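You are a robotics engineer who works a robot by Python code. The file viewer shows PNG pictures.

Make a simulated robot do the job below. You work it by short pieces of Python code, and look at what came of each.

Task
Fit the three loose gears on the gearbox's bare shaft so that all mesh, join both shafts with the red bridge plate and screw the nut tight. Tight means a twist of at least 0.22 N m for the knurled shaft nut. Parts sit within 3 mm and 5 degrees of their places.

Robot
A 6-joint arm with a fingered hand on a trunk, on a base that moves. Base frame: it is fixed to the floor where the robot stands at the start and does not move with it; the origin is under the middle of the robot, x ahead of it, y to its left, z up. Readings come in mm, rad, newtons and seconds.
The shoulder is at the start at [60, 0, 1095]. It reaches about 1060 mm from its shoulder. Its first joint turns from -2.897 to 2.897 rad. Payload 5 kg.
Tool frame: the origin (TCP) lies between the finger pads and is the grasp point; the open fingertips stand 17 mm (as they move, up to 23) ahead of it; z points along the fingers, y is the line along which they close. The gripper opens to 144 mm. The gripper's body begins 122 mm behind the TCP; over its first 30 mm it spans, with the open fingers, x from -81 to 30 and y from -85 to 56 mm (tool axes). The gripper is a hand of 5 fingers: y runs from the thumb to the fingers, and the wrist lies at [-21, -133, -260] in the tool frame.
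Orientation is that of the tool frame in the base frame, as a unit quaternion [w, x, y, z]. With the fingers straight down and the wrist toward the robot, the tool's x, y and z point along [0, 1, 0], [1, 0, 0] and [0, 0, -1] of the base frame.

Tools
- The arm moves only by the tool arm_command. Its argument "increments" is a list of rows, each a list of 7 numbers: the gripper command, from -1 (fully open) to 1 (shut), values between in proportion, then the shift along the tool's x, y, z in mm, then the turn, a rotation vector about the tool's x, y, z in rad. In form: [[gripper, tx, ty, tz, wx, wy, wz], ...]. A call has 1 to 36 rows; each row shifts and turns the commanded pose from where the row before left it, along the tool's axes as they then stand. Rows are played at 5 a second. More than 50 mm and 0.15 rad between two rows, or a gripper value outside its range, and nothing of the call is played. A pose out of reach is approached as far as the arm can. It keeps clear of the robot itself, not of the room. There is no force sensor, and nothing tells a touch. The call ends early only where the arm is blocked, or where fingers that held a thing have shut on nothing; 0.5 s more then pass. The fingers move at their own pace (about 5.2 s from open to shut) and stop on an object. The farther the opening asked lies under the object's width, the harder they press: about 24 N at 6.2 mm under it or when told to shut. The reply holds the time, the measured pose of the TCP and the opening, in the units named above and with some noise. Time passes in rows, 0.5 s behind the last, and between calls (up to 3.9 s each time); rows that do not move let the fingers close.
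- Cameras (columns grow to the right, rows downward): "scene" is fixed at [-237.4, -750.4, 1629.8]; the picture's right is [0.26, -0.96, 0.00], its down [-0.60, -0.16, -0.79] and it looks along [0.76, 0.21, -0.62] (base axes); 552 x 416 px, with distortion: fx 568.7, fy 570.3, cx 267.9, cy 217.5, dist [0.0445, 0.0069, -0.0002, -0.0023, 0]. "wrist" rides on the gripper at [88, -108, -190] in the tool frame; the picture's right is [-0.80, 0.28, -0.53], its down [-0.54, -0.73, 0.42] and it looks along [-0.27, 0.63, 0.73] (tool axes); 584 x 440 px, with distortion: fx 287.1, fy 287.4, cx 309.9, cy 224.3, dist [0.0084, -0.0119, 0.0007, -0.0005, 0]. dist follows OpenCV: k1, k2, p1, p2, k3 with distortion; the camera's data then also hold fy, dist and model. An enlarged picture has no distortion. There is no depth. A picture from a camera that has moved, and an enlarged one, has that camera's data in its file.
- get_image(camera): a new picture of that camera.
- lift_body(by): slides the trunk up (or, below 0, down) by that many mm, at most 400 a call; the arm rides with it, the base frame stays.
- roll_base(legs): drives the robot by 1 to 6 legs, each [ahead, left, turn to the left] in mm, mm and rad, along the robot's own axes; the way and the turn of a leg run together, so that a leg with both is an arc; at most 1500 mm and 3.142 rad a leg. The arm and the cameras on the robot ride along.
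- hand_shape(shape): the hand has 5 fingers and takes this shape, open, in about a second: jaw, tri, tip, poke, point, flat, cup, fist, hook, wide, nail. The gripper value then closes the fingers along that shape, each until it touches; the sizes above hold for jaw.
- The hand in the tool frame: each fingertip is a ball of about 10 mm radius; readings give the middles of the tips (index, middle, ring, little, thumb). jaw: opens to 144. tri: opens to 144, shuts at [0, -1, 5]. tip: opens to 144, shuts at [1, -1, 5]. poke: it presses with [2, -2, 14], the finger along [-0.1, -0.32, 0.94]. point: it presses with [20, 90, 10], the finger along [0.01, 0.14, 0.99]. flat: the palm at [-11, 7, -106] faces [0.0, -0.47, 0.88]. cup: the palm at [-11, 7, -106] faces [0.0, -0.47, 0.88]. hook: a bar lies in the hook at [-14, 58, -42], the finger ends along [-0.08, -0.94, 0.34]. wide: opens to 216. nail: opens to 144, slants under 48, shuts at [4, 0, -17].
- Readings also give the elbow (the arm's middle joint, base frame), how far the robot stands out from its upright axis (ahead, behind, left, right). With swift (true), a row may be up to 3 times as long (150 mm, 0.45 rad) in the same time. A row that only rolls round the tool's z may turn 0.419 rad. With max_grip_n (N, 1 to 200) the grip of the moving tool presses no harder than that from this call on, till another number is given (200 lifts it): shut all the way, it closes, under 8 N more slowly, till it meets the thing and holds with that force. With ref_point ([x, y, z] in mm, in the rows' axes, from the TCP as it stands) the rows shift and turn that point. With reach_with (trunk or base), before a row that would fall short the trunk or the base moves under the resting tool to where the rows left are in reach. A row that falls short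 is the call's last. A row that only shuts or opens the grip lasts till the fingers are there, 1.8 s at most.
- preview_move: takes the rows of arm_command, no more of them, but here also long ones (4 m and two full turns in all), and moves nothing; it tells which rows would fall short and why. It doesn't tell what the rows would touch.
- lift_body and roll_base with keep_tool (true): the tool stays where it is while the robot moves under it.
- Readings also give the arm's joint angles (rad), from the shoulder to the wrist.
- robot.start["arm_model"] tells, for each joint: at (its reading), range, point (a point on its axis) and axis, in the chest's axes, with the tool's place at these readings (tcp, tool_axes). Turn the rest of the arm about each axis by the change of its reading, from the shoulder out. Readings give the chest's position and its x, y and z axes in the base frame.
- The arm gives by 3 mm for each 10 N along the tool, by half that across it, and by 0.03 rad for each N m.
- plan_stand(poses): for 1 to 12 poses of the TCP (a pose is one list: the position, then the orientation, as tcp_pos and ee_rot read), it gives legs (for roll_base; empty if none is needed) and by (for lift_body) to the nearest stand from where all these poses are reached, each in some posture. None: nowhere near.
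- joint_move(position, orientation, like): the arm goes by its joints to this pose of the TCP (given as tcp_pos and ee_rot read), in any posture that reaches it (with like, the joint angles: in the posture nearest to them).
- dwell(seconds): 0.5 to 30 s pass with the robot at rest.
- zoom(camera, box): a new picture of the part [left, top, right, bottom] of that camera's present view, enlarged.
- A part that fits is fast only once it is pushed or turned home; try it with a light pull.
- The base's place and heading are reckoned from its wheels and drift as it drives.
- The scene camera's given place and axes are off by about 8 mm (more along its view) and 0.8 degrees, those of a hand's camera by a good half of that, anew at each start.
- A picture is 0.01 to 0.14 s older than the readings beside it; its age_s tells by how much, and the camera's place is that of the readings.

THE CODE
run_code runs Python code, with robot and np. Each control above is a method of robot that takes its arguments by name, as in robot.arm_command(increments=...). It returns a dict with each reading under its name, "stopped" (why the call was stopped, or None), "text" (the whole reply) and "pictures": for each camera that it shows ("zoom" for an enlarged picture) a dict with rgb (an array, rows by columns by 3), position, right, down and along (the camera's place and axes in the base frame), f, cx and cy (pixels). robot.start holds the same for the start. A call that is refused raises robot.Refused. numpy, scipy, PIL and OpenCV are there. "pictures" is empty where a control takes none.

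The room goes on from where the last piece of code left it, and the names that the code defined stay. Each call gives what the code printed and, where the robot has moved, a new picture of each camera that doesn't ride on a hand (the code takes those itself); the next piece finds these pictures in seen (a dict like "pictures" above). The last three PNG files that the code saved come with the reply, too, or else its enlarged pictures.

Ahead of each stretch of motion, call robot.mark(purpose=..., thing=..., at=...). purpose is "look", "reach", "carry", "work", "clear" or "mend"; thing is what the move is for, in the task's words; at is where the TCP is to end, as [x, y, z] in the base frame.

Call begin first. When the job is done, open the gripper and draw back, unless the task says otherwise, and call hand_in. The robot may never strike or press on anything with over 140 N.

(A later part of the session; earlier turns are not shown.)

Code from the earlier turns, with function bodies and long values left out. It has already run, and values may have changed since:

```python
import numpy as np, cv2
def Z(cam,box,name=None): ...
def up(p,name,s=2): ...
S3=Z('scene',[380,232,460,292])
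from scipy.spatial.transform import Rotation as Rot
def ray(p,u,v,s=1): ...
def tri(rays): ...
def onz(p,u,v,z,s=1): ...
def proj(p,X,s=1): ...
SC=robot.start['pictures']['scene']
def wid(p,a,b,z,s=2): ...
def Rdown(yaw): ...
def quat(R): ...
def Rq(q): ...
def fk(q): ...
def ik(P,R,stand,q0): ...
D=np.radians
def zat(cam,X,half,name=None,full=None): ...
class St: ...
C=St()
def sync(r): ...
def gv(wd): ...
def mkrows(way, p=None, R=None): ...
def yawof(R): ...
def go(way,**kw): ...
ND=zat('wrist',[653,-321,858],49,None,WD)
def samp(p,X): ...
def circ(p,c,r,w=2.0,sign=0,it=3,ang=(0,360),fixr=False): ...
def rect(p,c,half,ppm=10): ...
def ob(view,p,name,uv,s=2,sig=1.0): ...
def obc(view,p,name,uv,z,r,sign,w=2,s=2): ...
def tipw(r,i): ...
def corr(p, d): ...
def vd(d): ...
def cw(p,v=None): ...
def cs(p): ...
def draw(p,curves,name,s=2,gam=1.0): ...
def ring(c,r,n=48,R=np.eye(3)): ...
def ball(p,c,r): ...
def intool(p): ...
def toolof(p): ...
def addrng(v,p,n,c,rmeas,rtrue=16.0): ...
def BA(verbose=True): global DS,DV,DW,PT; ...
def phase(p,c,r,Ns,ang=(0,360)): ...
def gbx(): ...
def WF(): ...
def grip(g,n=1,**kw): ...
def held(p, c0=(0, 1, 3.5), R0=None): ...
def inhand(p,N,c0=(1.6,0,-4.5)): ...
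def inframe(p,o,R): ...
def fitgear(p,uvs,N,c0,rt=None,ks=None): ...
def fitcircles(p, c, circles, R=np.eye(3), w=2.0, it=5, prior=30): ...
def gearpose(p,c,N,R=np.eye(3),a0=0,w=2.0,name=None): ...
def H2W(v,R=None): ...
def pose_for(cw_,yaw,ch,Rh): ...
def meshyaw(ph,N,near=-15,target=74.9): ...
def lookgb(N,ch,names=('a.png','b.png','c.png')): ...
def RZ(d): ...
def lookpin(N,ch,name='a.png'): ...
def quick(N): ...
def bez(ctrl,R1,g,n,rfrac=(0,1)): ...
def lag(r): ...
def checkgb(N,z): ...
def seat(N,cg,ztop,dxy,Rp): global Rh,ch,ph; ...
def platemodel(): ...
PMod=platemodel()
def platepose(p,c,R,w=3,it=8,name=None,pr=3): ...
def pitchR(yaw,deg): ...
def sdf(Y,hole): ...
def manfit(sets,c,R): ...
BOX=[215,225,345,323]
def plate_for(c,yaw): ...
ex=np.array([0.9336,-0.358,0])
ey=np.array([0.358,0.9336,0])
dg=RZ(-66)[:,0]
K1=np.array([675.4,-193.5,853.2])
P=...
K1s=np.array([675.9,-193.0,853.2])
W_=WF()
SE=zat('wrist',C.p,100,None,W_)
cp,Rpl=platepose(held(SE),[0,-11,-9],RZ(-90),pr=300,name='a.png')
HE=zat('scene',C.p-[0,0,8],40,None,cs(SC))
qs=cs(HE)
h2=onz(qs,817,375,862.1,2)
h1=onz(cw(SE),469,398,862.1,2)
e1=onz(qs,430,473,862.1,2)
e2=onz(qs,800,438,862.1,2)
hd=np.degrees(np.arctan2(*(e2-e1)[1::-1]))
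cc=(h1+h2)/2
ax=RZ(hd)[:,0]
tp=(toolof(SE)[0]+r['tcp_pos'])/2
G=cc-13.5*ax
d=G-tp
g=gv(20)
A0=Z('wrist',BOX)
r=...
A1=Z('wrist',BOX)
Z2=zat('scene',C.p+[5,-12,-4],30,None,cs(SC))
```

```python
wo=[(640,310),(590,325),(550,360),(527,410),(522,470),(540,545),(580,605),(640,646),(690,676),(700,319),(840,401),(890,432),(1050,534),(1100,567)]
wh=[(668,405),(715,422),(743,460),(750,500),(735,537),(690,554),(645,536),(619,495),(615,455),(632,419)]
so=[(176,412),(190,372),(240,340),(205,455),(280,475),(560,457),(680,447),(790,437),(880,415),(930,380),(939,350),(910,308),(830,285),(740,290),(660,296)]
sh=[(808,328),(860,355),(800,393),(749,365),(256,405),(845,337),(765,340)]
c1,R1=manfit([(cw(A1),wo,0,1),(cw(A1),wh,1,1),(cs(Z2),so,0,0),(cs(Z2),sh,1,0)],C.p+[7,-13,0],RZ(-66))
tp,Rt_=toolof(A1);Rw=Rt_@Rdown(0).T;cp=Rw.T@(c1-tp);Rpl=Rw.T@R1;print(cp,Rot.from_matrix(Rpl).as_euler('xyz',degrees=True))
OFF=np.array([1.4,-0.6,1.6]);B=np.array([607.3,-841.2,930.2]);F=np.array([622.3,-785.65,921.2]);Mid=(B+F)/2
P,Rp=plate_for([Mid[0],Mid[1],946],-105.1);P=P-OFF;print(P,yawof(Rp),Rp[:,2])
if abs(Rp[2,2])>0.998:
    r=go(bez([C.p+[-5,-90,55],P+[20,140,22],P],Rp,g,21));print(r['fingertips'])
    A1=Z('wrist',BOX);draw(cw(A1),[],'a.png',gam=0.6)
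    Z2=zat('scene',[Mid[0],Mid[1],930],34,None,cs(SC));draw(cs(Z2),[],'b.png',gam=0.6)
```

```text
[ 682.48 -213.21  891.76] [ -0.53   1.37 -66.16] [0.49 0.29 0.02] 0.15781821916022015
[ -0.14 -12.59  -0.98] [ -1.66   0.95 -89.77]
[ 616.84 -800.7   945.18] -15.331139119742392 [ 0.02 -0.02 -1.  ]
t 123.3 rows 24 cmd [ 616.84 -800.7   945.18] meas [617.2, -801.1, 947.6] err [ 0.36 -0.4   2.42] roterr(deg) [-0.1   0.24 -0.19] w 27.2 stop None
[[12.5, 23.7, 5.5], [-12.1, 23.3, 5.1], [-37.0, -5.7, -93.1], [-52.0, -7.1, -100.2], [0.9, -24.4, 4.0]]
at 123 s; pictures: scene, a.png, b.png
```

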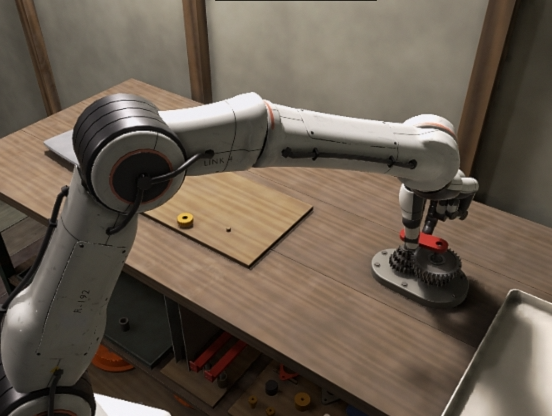

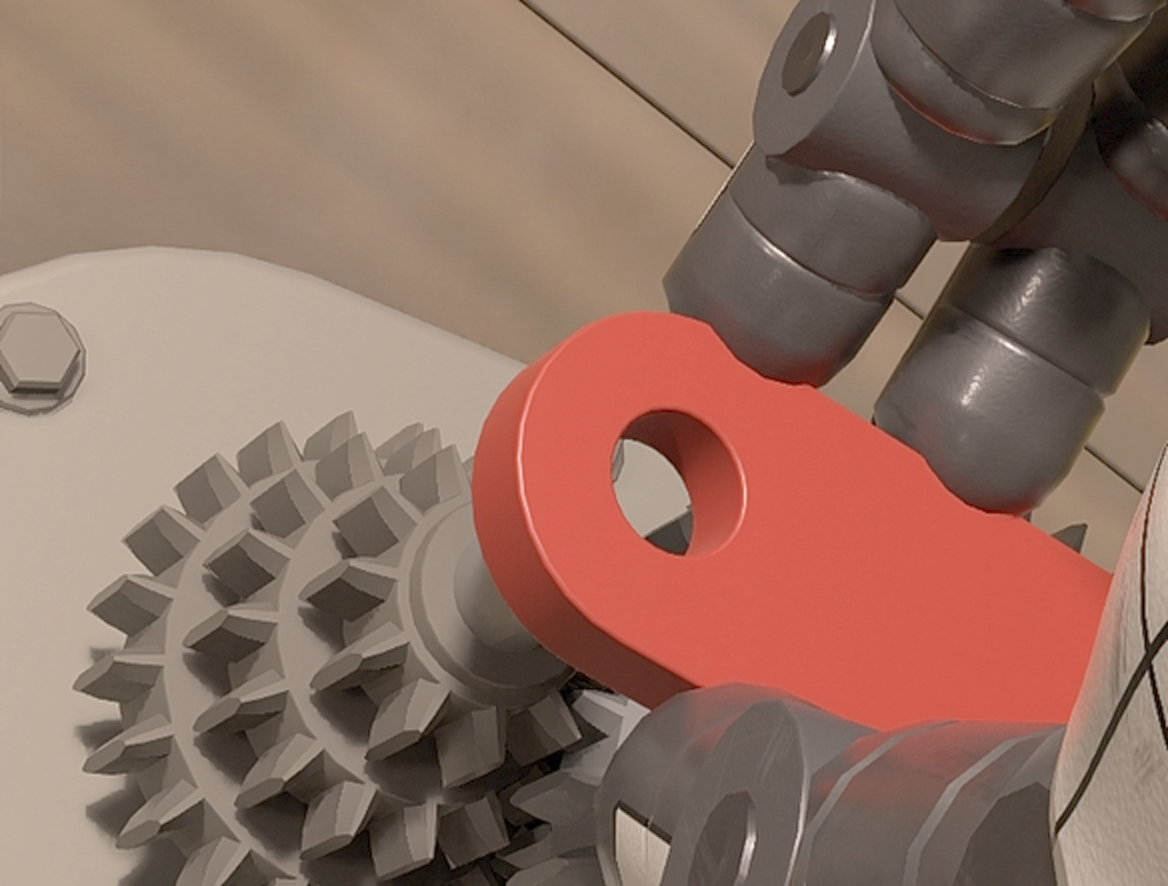

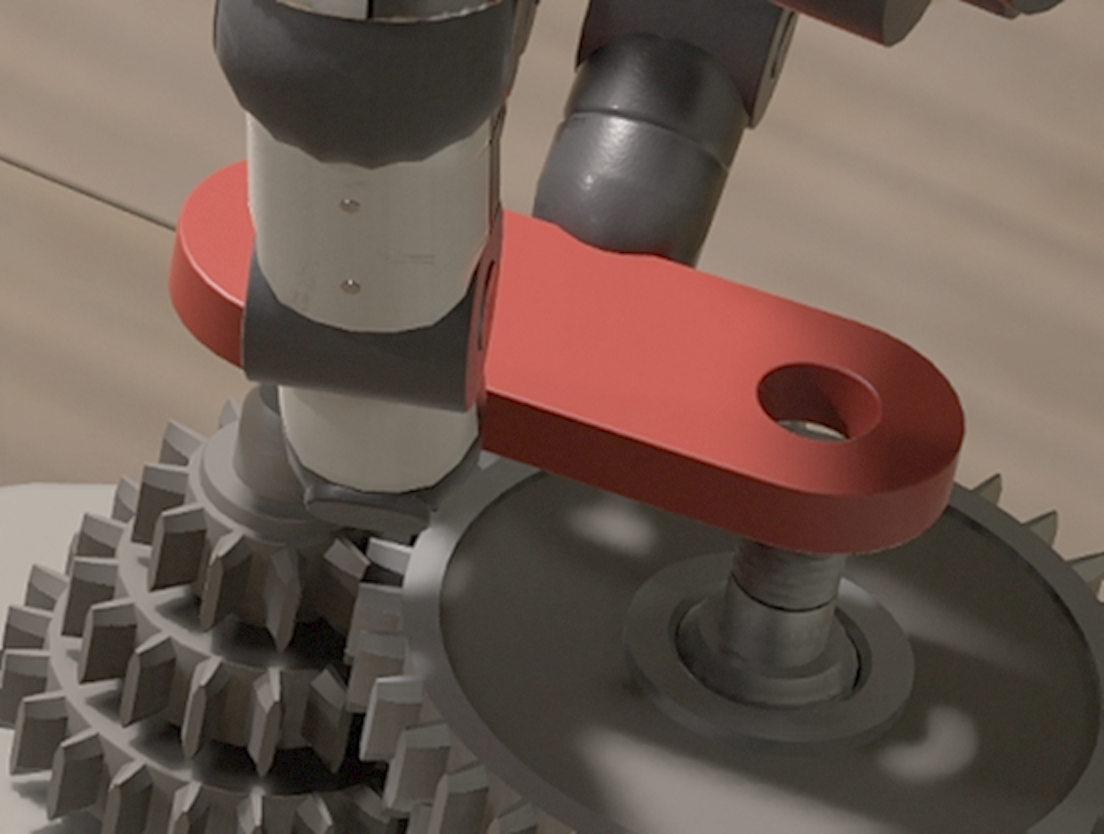

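```python
B=PT['bare'].copy();F=PT['fix'].copy();Mid=(B+F)/2
def wfix(p):
    q=cw(p);ds=[]
    for N,z in ((21,880.67),(16,894.67),(11,908.67)):
        c,rr,res=circ(q,[622.33,-785.58,z],N*1.25-3,1.5,-1,ang=(70,170),fixr=True,it=4);ds.append(c-[622.33,-785.58,z])
    print('cluster seen off by',np.array(ds)[:,:2].ravel());q['position']=q['position']-np.median(ds,0);return q
qw=wfix(A1);print('b1',onz(qw,41,345,PT['b1'][2],2)-PT['b1'],'scene bare',onz(cs(S3),807,246,B[2],2)-B,onz(cs(S3),378,157,F[2],2)-F)
wo=[(640,312),(590,326),(548,362),(525,412),(520,472),(538,548),(578,607),(640,650),(688,680),(700,322),(840,404),(890,435),(1050,537),(1100,570)]
wh=[(666,408),(712,424),(741,463),(746,503),(732,540),(688,557),(643,539),(616,498),(612,458),(630,422)]
so=[(177,228),(197,185),(240,161),(198,273),(240,303),(500,391),(600,425),(700,459),(780,485),(860,495),(930,476),(963,425),(940,368),(880,329),(780,295),(710,273),(515,212)]
sh=[(808,362),(860,377),(882,410),(840,442),(785,430),(757,393),(775,368)]
c1,R1=manfit([(qw,wo,0,0.3),(qw,wh,1,0.3),(cs(Z2),so,0,0),(cs(Z2),sh,1,0)],[Mid[0],Mid[1],946],RZ(-105))
print('hole-bare',c1+28.75*R1[:,0]-B,'hole-fix',c1-28.75*R1[:,0]-F,'tool',toolof(A1)[0])
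```

```text
cluster seen off by [-1.09 -0.16 -1.14 -0.1  -1.21 -0.06]
b1 [ 0.16 -0.56  0.  ] scene bare [-0.23 -0.01  0.  ] [-0.24  0.07  0.  ]
[ 614.91 -812.72  944.47] [   0.31   -0.39 -105.27] [-0.76 -0.03 -0.89] 0.1285175366935643
hole-bare [-0.28  0.88 14.49] hole-fix [-0.15  0.79 23.03] tool [ 617.49 -800.08  947.16]
at 123 s; pictures: none, as the robot has not moved
```

```python
P=C.p+[0.2,-0.85,0];Rp=RZ(0.1)@C.R
r=go([(P-[0,0,3],Rp,g,3),(P-[0,0,12.5],Rp,g,2.4)]);print(r['fingertips'])
A1=Z('wrist',BOX);draw(cw(A1),[],'a.png',gam=0.6)
Z2=zat('scene',[Mid[0],Mid[1],930],34,None,cs(SC));draw(cs(Z2),[],'b.png',gam=0.6)
```

```text
t 124.8 rows 6 cmd [ 617.04 -801.55  932.68] meas [618.0, -802.6, 935.8] err [ 0.96 -1.05  3.12] roterr(deg) [-0.1   0.24 -0.29] w 27.3 stop None
[[12.5, 23.7, 5.5], [-11.6, 23.0, 5.0], [-37.0, -5.7, -93.1], [-52.0, -7.1, -100.2], [0.0, -25.4, 4.4]]
at 125 s; pictures: scene, a.png, b.png
```

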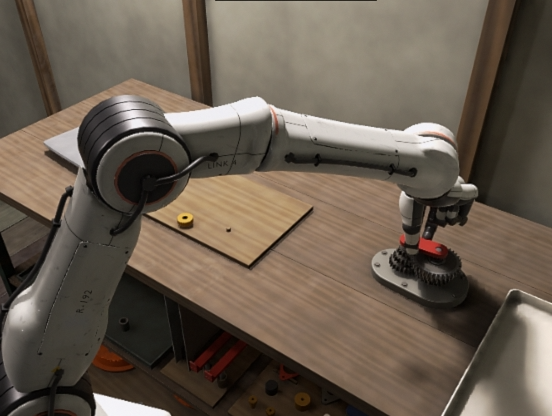

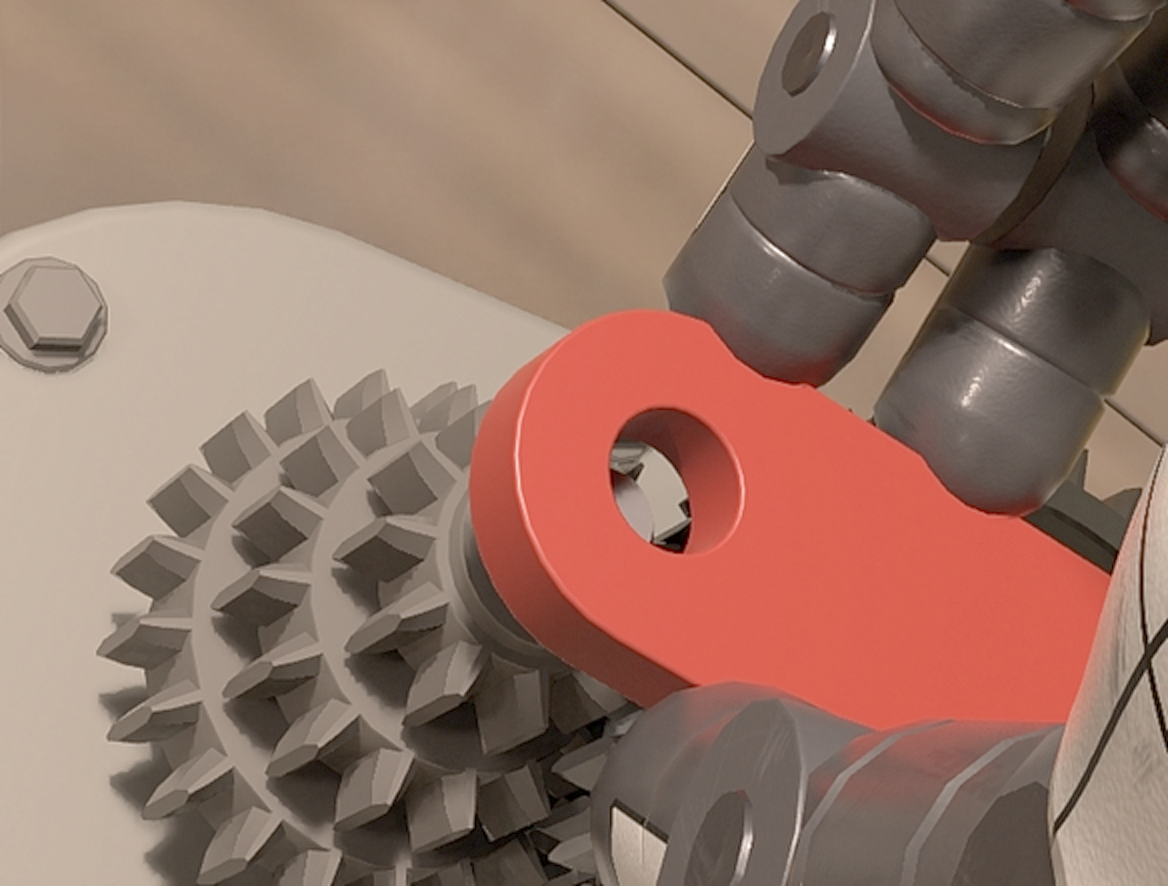

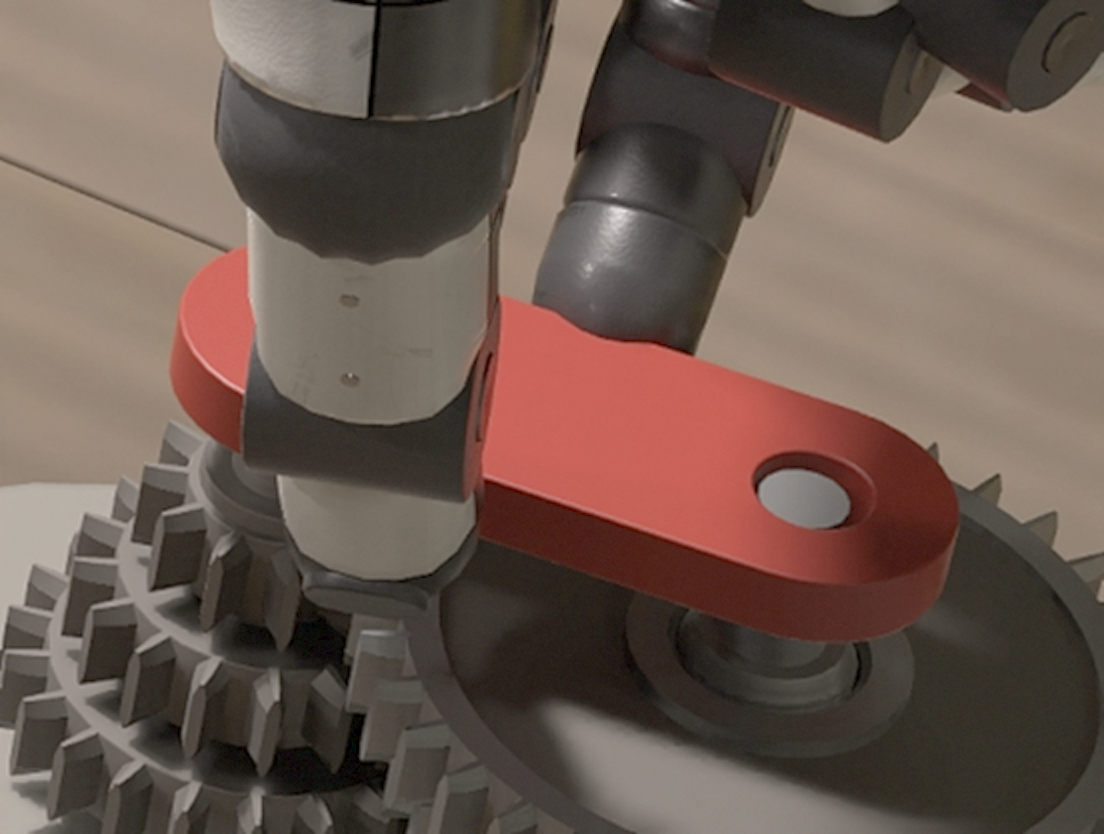

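```python
qw=wfix(A1)
so=[(178,318),(198,273),(240,249),(198,362),(240,392),(500,483),(600,517),(700,552),(780,578),(855,585),(925,565),(959,515),(936,456),(875,417),(780,384),(710,361),(515,300)]
sh=[(803,451),(855,466),(877,499),(835,531),(780,519),(752,482),(770,457)]
c1,R1=manfit([(qw,np.array(wo)-[2,2],0,0.3),(qw,np.array(wh)-[2,2],1,0.3),(cs(Z2),so,0,0),(cs(Z2),sh,1,0)],[Mid[0],Mid[1],933],RZ(-105))
e=c1-28.75*R1[:,0]-F;print('hole-bare',c1+28.75*R1[:,0]-B,'hole-fix',e)
assert np.linalg.norm(e[:2])<1.6
d=Mid-c1;d[2]=0;P=C.p+0.8*d
r=go([(P-[0,0,2],C.R,g,2.2),(P-[0,0,c1[2]-921.0],C.R,g,2.2)]);print(r['fingertips'])
A1=Z('wrist',BOX);draw(cw(A1),[],'a.png',gam=0.6)
Z2=zat('scene',[Mid[0],Mid[1],930],34,None,cs(SC));draw(cs(Z2),[],'b.png',gam=0.6)
```

```text
cluster seen off by [-0.74 -0.18 -0.84 -0.11 -1.18  0.  ]
[ 615.2  -814.59  931.4 ] [   0.9    -0.77 -105.85] [-0.46  0.72 -0.41] 0.12663884320641056
hole-bare [-0.27 -0.91  1.61] hole-fix [ 0.42 -1.17  9.78]
t 126.3 rows 5 cmd [ 616.99 -800.72  922.28] meas [617.8, -800.8, 925.0] err [ 0.81 -0.08  2.72] roterr(deg) [-0.01  0.31 -0.13] w 27.3 stop None
[[12.5, 23.7, 5.5], [-11.9, 24.3, 4.5], [-37.0, -5.7, -93.1], [-52.0, -7.1, -100.2], [0.0, -25.4, 4.4]]
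at 126 s; pictures: scene, a.png, b.png
```

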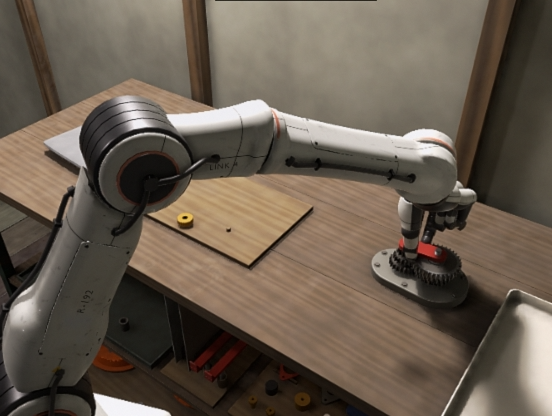

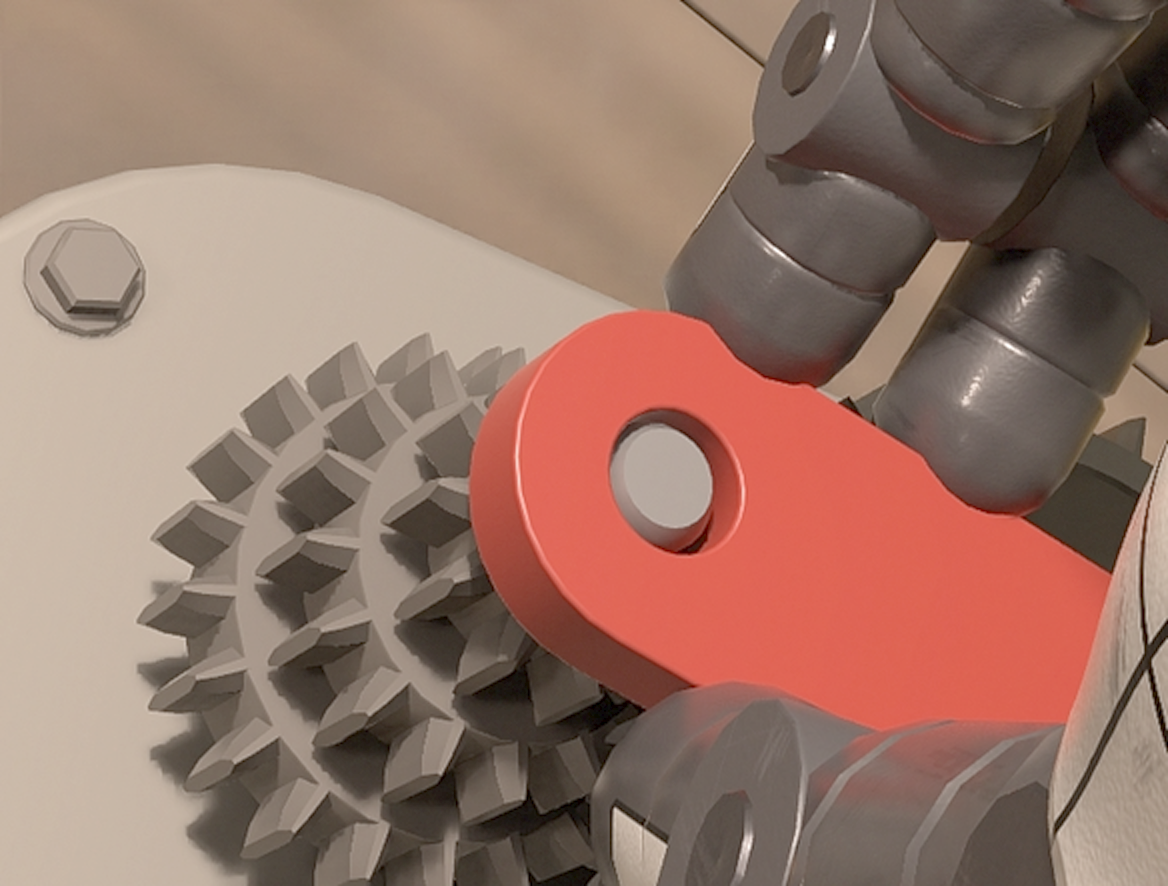

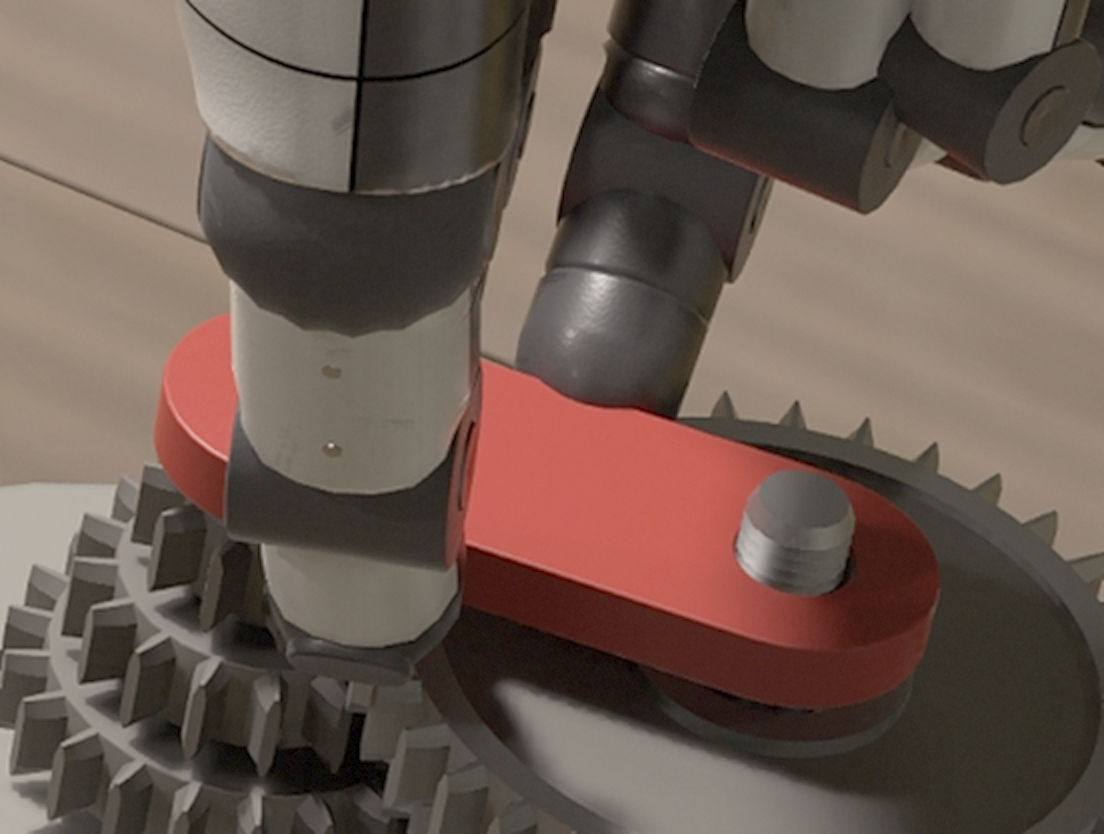

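```python
r=go([(C.p-[0,0,1.6],C.R,g,2)])
robot.mark(purpose='clear',thing='red bridge plate',at=(C.p+[0,0,40]).tolist())
r=grip(gv(42),1,max_grip_n=200)
P0=C.p.copy()
r=go([(P0+[0,0,14],C.R,gv(48),25),(P0+[0,6,42],C.R,gv(52),50)])
A1=zat('wrist',[Mid[0],Mid[1],919],65,None);draw(cw(A1),[],'a.png',gam=0.7)
NU=np.array([652.0,-322.3,869.1]);Rp=pitchR(25,-0.8);OFF=np.array([1.2,-0.4,2.2]);G=NU-2*Rp[:,1];G[2]=870.4
robot.mark(purpose='reach',thing='knurled shaft nut',at=G.tolist())
r=go(bez([C.p+[10,110,15],G-OFF+[-3,-70,80],G-OFF+[0,0,24]],Rp,gv(52),18))
Z2=zat('scene',[Mid[0],Mid[1],915],34,None,cs(SC));draw(cs(Z2),[[Mid[0],Mid[1],919.3]+np.c_[PMod[::2,:2],0*PMod[::2,0]]@RZ(74.9).T],'b.png',gam=0.7)
W_=WF();SE=zat('wrist',NU,55,'c.png',W_)
def nutpose(p,c,R=np.eye(3),w=2.5):
    c,R,res=fitcircles(p,c,[(0,0,0,RNI,1,0,360),(0,0,0,RNO,-1,0,360)],R,w);print('nut',c,'tilt',np.degrees(Rot.from_matrix(R).as_rotvec()[:2]),round(res,3));return c,R
RNI=circ(cw(ND,'D'),PT['nut'],6.4,1,1)[1];RNO=circ(cw(ND,'D'),PT['nut'],16.5,1,-1)[1];print(RNI,RNO)
cn,Rn=nutpose(held(SE),[2,0,-25])
```

```text
t 126.7 rows 1 cmd [ 616.99 -800.72  920.68] meas [617.3, -800.9, 924.0] err [ 0.31 -0.18  3.32] roterr(deg) [-0.13  0.08 -0.12] w 27.3 stop None
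t 128.2 w 42.1 err [ 1.21 -0.48  1.32] tips [[13.5, 31.1, 6.2], [-12.2, 32.3, 5.3], [0.3, -32.0, 3.6]] None
t 129.2 rows 2 cmd [ 616.99 -794.72  962.68] meas [617.5, -795.3, 963.3] err [ 0.51 -0.58  0.62] roterr(deg) [-0.12  0.08 -0.28] w 50.8 stop None
t 134.1 rows 18 cmd [ 648.99 -322.75  892.2 ] meas [649.6, -324.8, 893.1] err [ 0.61 -2.05  0.9 ] roterr(deg) [-0.27  0.41 -0.09] w 51.0 stop None
6.3416435459063045 16.44099007245336
nut [  1.75   2.04 -24.93] tilt [0.26 0.42] 0.024
at 134 s; pictures: scene, a.png, b.png, c.png
```

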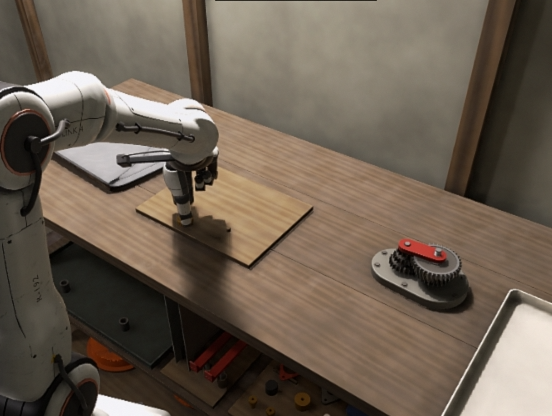

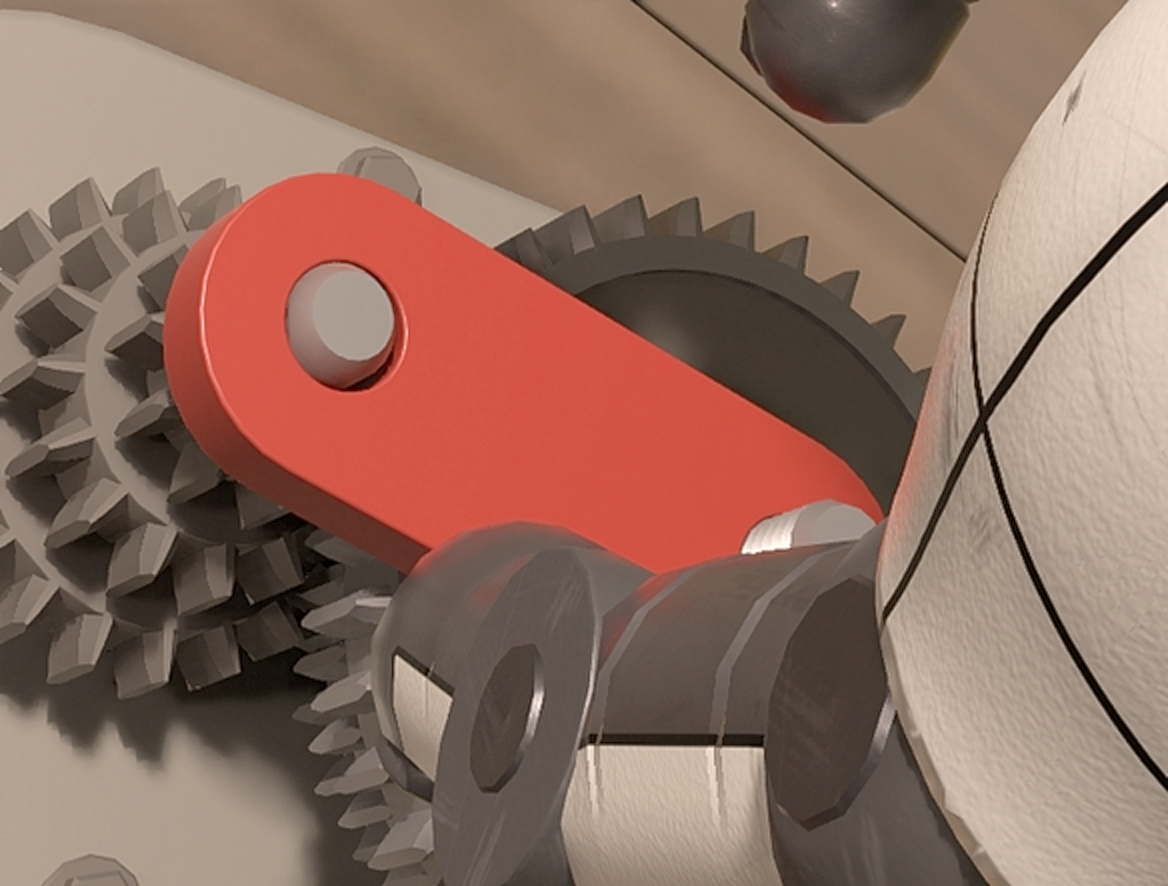

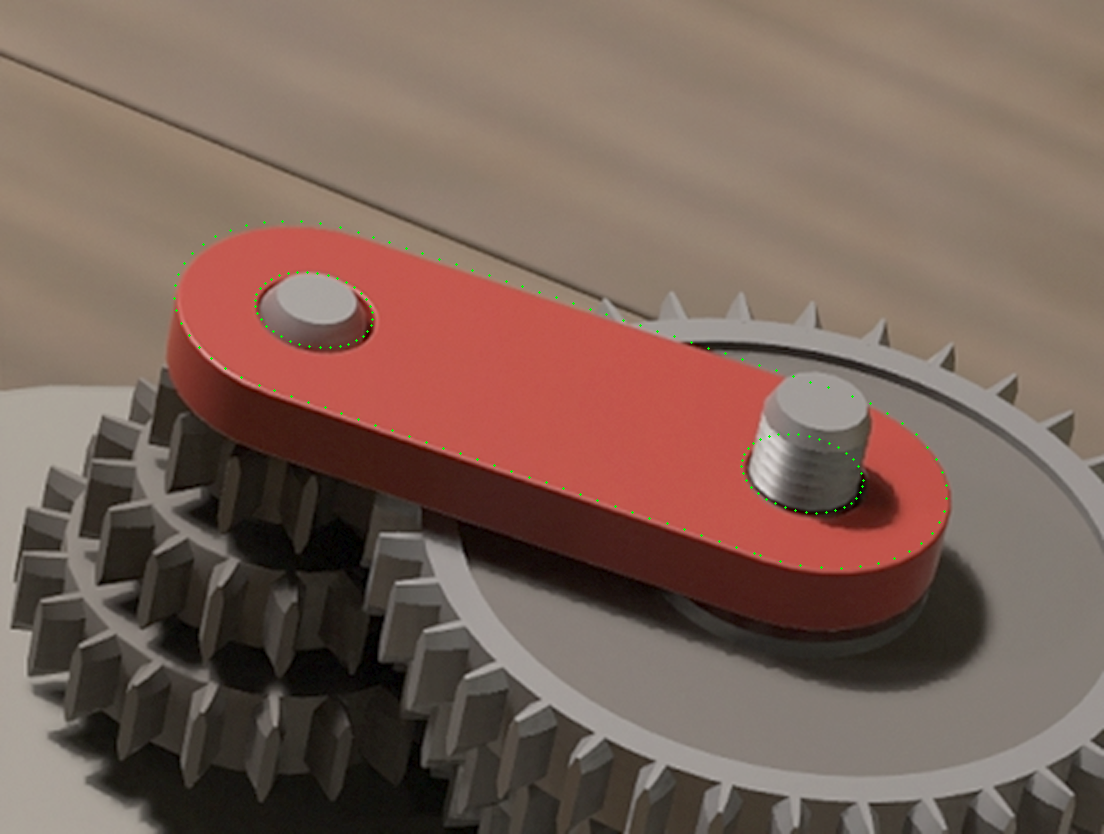

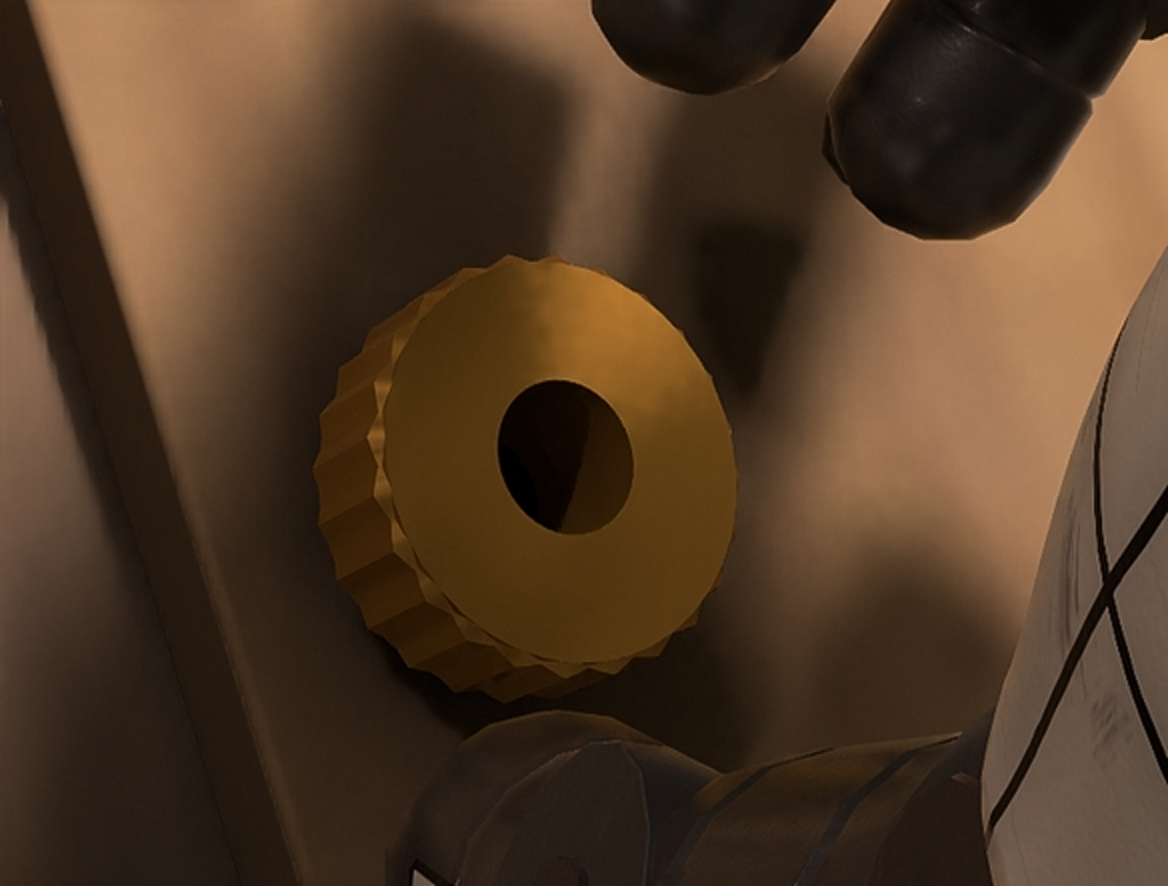

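```python
P=C.p+H2W([-0.2,1.8,-23.3])
r=go([(P+[0,0,12],C.R,gv(48),12),(P,C.R,gv(48),4)])
def qn(c,name=None):
    SE=Z('wrist',[235,245,345,328]);c,R=nutpose(held(SE),c);tp,Rt_=toolof(SE);print('  world',tp+H2W(c,Rt_))
    if name: draw(held(SE),[ring(c,RNI,24,R),ring(c,RNO,48,R)],name,gam=0.7)
    return c,R,SE
cn,Rn,_=qn([2,0,-1.6])
if np.linalg.norm(cn-[2,0,-1.6])<3:
    g=gv(20);r=grip(g,2,max_grip_n=16);cn,Rn,_=qn(cn)
    if r['width']>25:
        robot.mark(purpose='carry',thing='knurled shaft nut',at=[606,-842,944])
        r=go([(C.p+[0,0,8],C.R,g,8),(C.p+[0,-4,30],C.R,g,12)]);print(r['fingertips'])
cn,Rn,SE=qn(cn,'a.png')
Z2=zat('scene',C.p+[0,0,-14],30,None,cs(SC));draw(cs(Z2),[],'c.png',gam=0.6)
```

```text
t 135.2 rows 4 cmd [ 648.34 -321.06  868.9 ] meas [649.4, -322.1, 869.7] err [ 1.06 -1.04  0.8 ] roterr(deg) [-0.27  0.41 -0.09] w 47.8 stop None
nut [ 1.35 -0.75 -1.6 ] tilt [0.08 0.31] 0.022
  world [ 651.19 -322.53  867.56]
t 136.7 w 26.5 err [ 0.96 -1.14  0.9 ] tips [[12.9, 21.6, 6.1], [-13.1, 23.0, 5.5], [-0.5, -24.7, 4.2]] None
nut [ 1.34 -1.07 -1.21] tilt [0.38 0.81] 0.021
  world [ 651.23 -322.93  867.93]
t 137.8 rows 3 cmd [ 648.34 -325.06  898.9 ] meas [648.7, -325.9, 900.5] err [ 0.36 -0.84  1.6 ] roterr(deg) [-0.17  0.35 -0.09] w 26.2 stop None
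[[11.4, 20.8, 4.3], [-12.6, 21.5, 5.7], [-35.7, -5.9, -92.9], [-52.3, -8.3, -100.2], [-0.5, -24.7, 4.2]]
nut [ 1.49 -1.02 -1.21] tilt [0.75 0.78] 0.019
  world [ 651.24 -324.88  898.52]
at 138 s; pictures: scene, a.png, c.png
```

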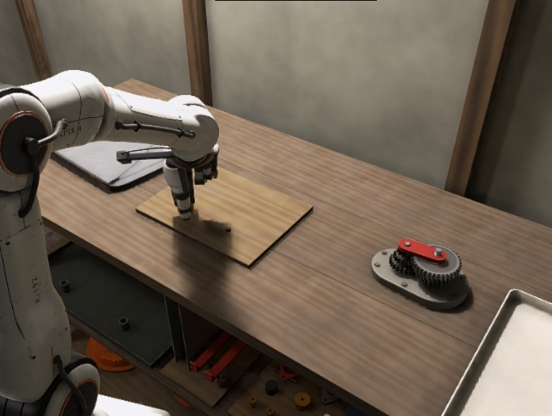

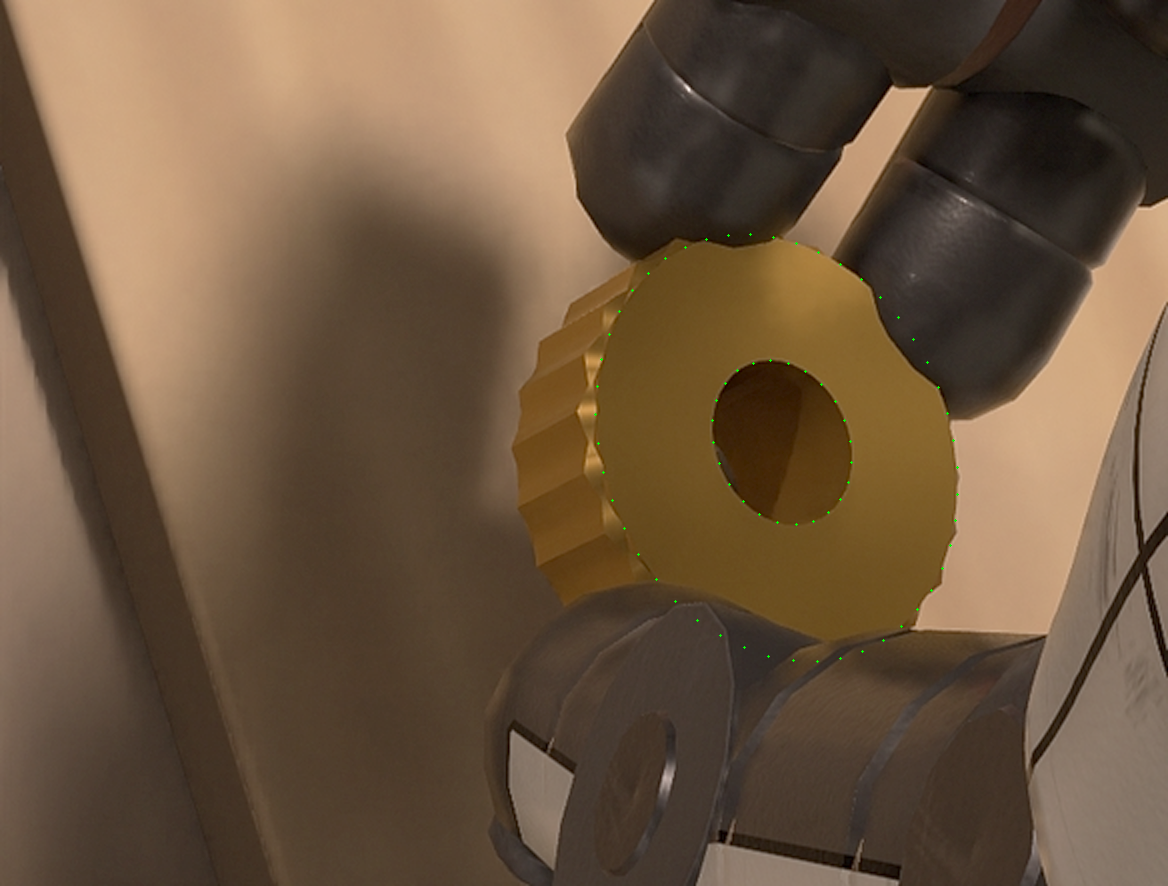

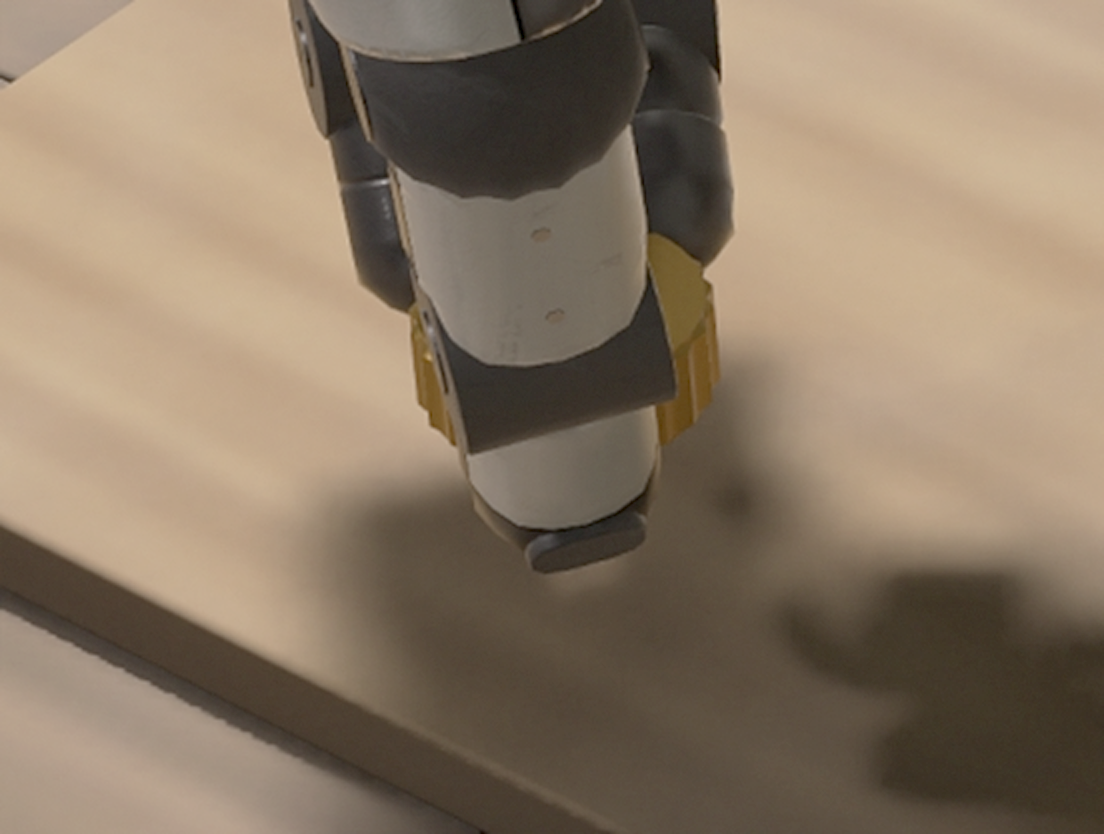

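```python
Rn=Rot.from_rotvec(D([0.55,0.7,0])).as_matrix();OFF=np.array([0.8,-0.6,1.0])
for y0,y1 in ((30,-135),(38,-150)):
    way=[(*pose_for([B[0],B[1],952],y0,cn,Rn),g,60,0.2)]+[(*pose_for([B[0],B[1],938],y,cn,Rn),g,100,1) for y in np.linspace(y0,y1,14)]
    print(y0,y1,robot.preview_move(increments=mkrows(way)[0])['text'])
q=[0.98,0.8,0,1.0,0.1,1.7,-2.1]
for y in range(35,-156,-15):
    q,e=ik([607,-841,940],Rdown(D(y)),[62.7,-344.5,990,0.011],q);print(y,q,round(e,1))
```

```text
30 -135 every row is in reach
fingertips at the last pose, as now bent (base frame): [[604.0, -865.0, 936.0], [585.0, -848.0, 936.0], [591.0, -812.0, 1034.0], [581.0, -799.0, 1041.0], [627.0, -825.0, 936.0]]
38 -150 every row is in reach
fingertips at the last pose, as now bent (base frame): [[597.0, -863.0, 936.0], [584.0, -842.0, 936.0], [599.0, -808.0, 1034.0], [592.0, -793.0, 1041.0], [630.0, -830.0, 936.0]]
35 [ 1.    0.87  0.    0.77  0.05  1.86 -2.23] 0.0
20 [ 1.01  0.71  0.    1.03  0.2   1.54 -1.95] 0.0
5 [ 1.    0.59  0.    1.22  0.29  1.27 -1.67] 0.0
-10 [ 0.97  0.5   0.    1.37  0.31  1.02 -1.35] 0.0
-25 [ 0.93  0.42  0.    1.48  0.23  0.81 -0.96] 0.0
-40 [ 0.87  0.38  0.    1.55  0.    0.68 -0.46] 0.0
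-55 [ 0.81  0.36  0.    1.57 -0.35  0.67  0.1 ] 0.0
-70 [ 0.75  0.38  0.    1.55 -0.66  0.8   0.56] 0.0
-85 [ 0.69  0.42  0.    1.48 -0.87  1.    0.85] 0.0
-100 [ 0.65  0.5   0.    1.37 -1.01  1.24  1.03] 0.0
-115 [ 0.63  0.59  0.    1.22 -1.11  1.51  1.14] 0.0
-130 [ 0.62  0.71  0.    1.03 -1.21  1.8   1.19] 0.0
-145 [ 0.62  0.87  0.    0.77 -1.35  2.14  1.15] 0.0
at 138 s; pictures: scene
```

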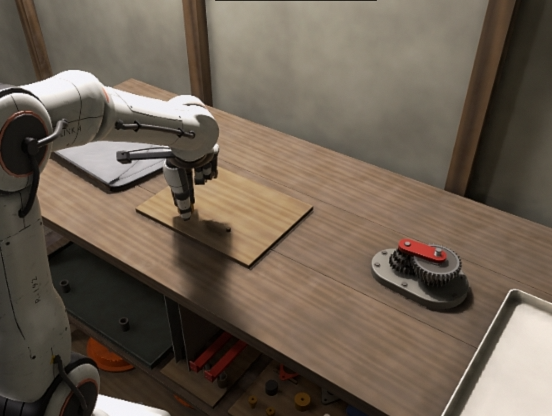

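```python
P,Rp=pose_for([B[0],B[1],951],30,cn,Rn);P=P-OFF
r=go(bez([C.p+[-5,-80,55],P+[10,90,35],P],Rp,g,19))
cn,_,SE=qn(cn,'a.png')
def nutrel(cn,name='b.png'):
    W_=WF();PE=zat('wrist',(B+F)/2,62,None,W_);q=cw(PE);f,rf,res=circ(q,F,4.5,1.5,-1,it=4)
    tp,Rt_=toolof(PE);c=tp+H2W(cn,Rt_);print('fix seen',f-F,round(rf,2),round(res,2),'nut rel shaft',c-(f-F)-B)
    draw(q,[ring(f,rf,24),ring(B+f-F,5,24),ring(B+f-F-[0,0,11.2],6.7,24)],name,gam=0.7);return c-(f-F)
c=nutrel(cn)
Z2=zat('scene',B+[0,0,5],26,None,cs(SC));draw(cs(Z2),[ring(c,RNO,48),ring(c,RNI,24)],'c.png',gam=0.6);nutpose(cs(Z2),c,w=1.5)
```

```text
t 142.8 rows 20 cmd [ 605.   -840.59  951.18] meas [605.9, -842.7, 953.6] err [ 0.9  -2.11  2.42] roterr(deg) [ 0.14  0.21 -0.16] w 26.1 stop None
nut [ 1.61 -1.14 -1.44] tilt [1.41 0.55] 0.023
  world [ 608.16 -842.07  952.34]
fix seen [0.76 0.27 0.  ] 4.55 0.02 nut rel shaft [-0.23 -1.   22.17]
nut [ 608.88 -842.36  950.67] tilt [0.69 0.53] 0.04
at 143 s; pictures: scene, a.png, b.png, c.png
```

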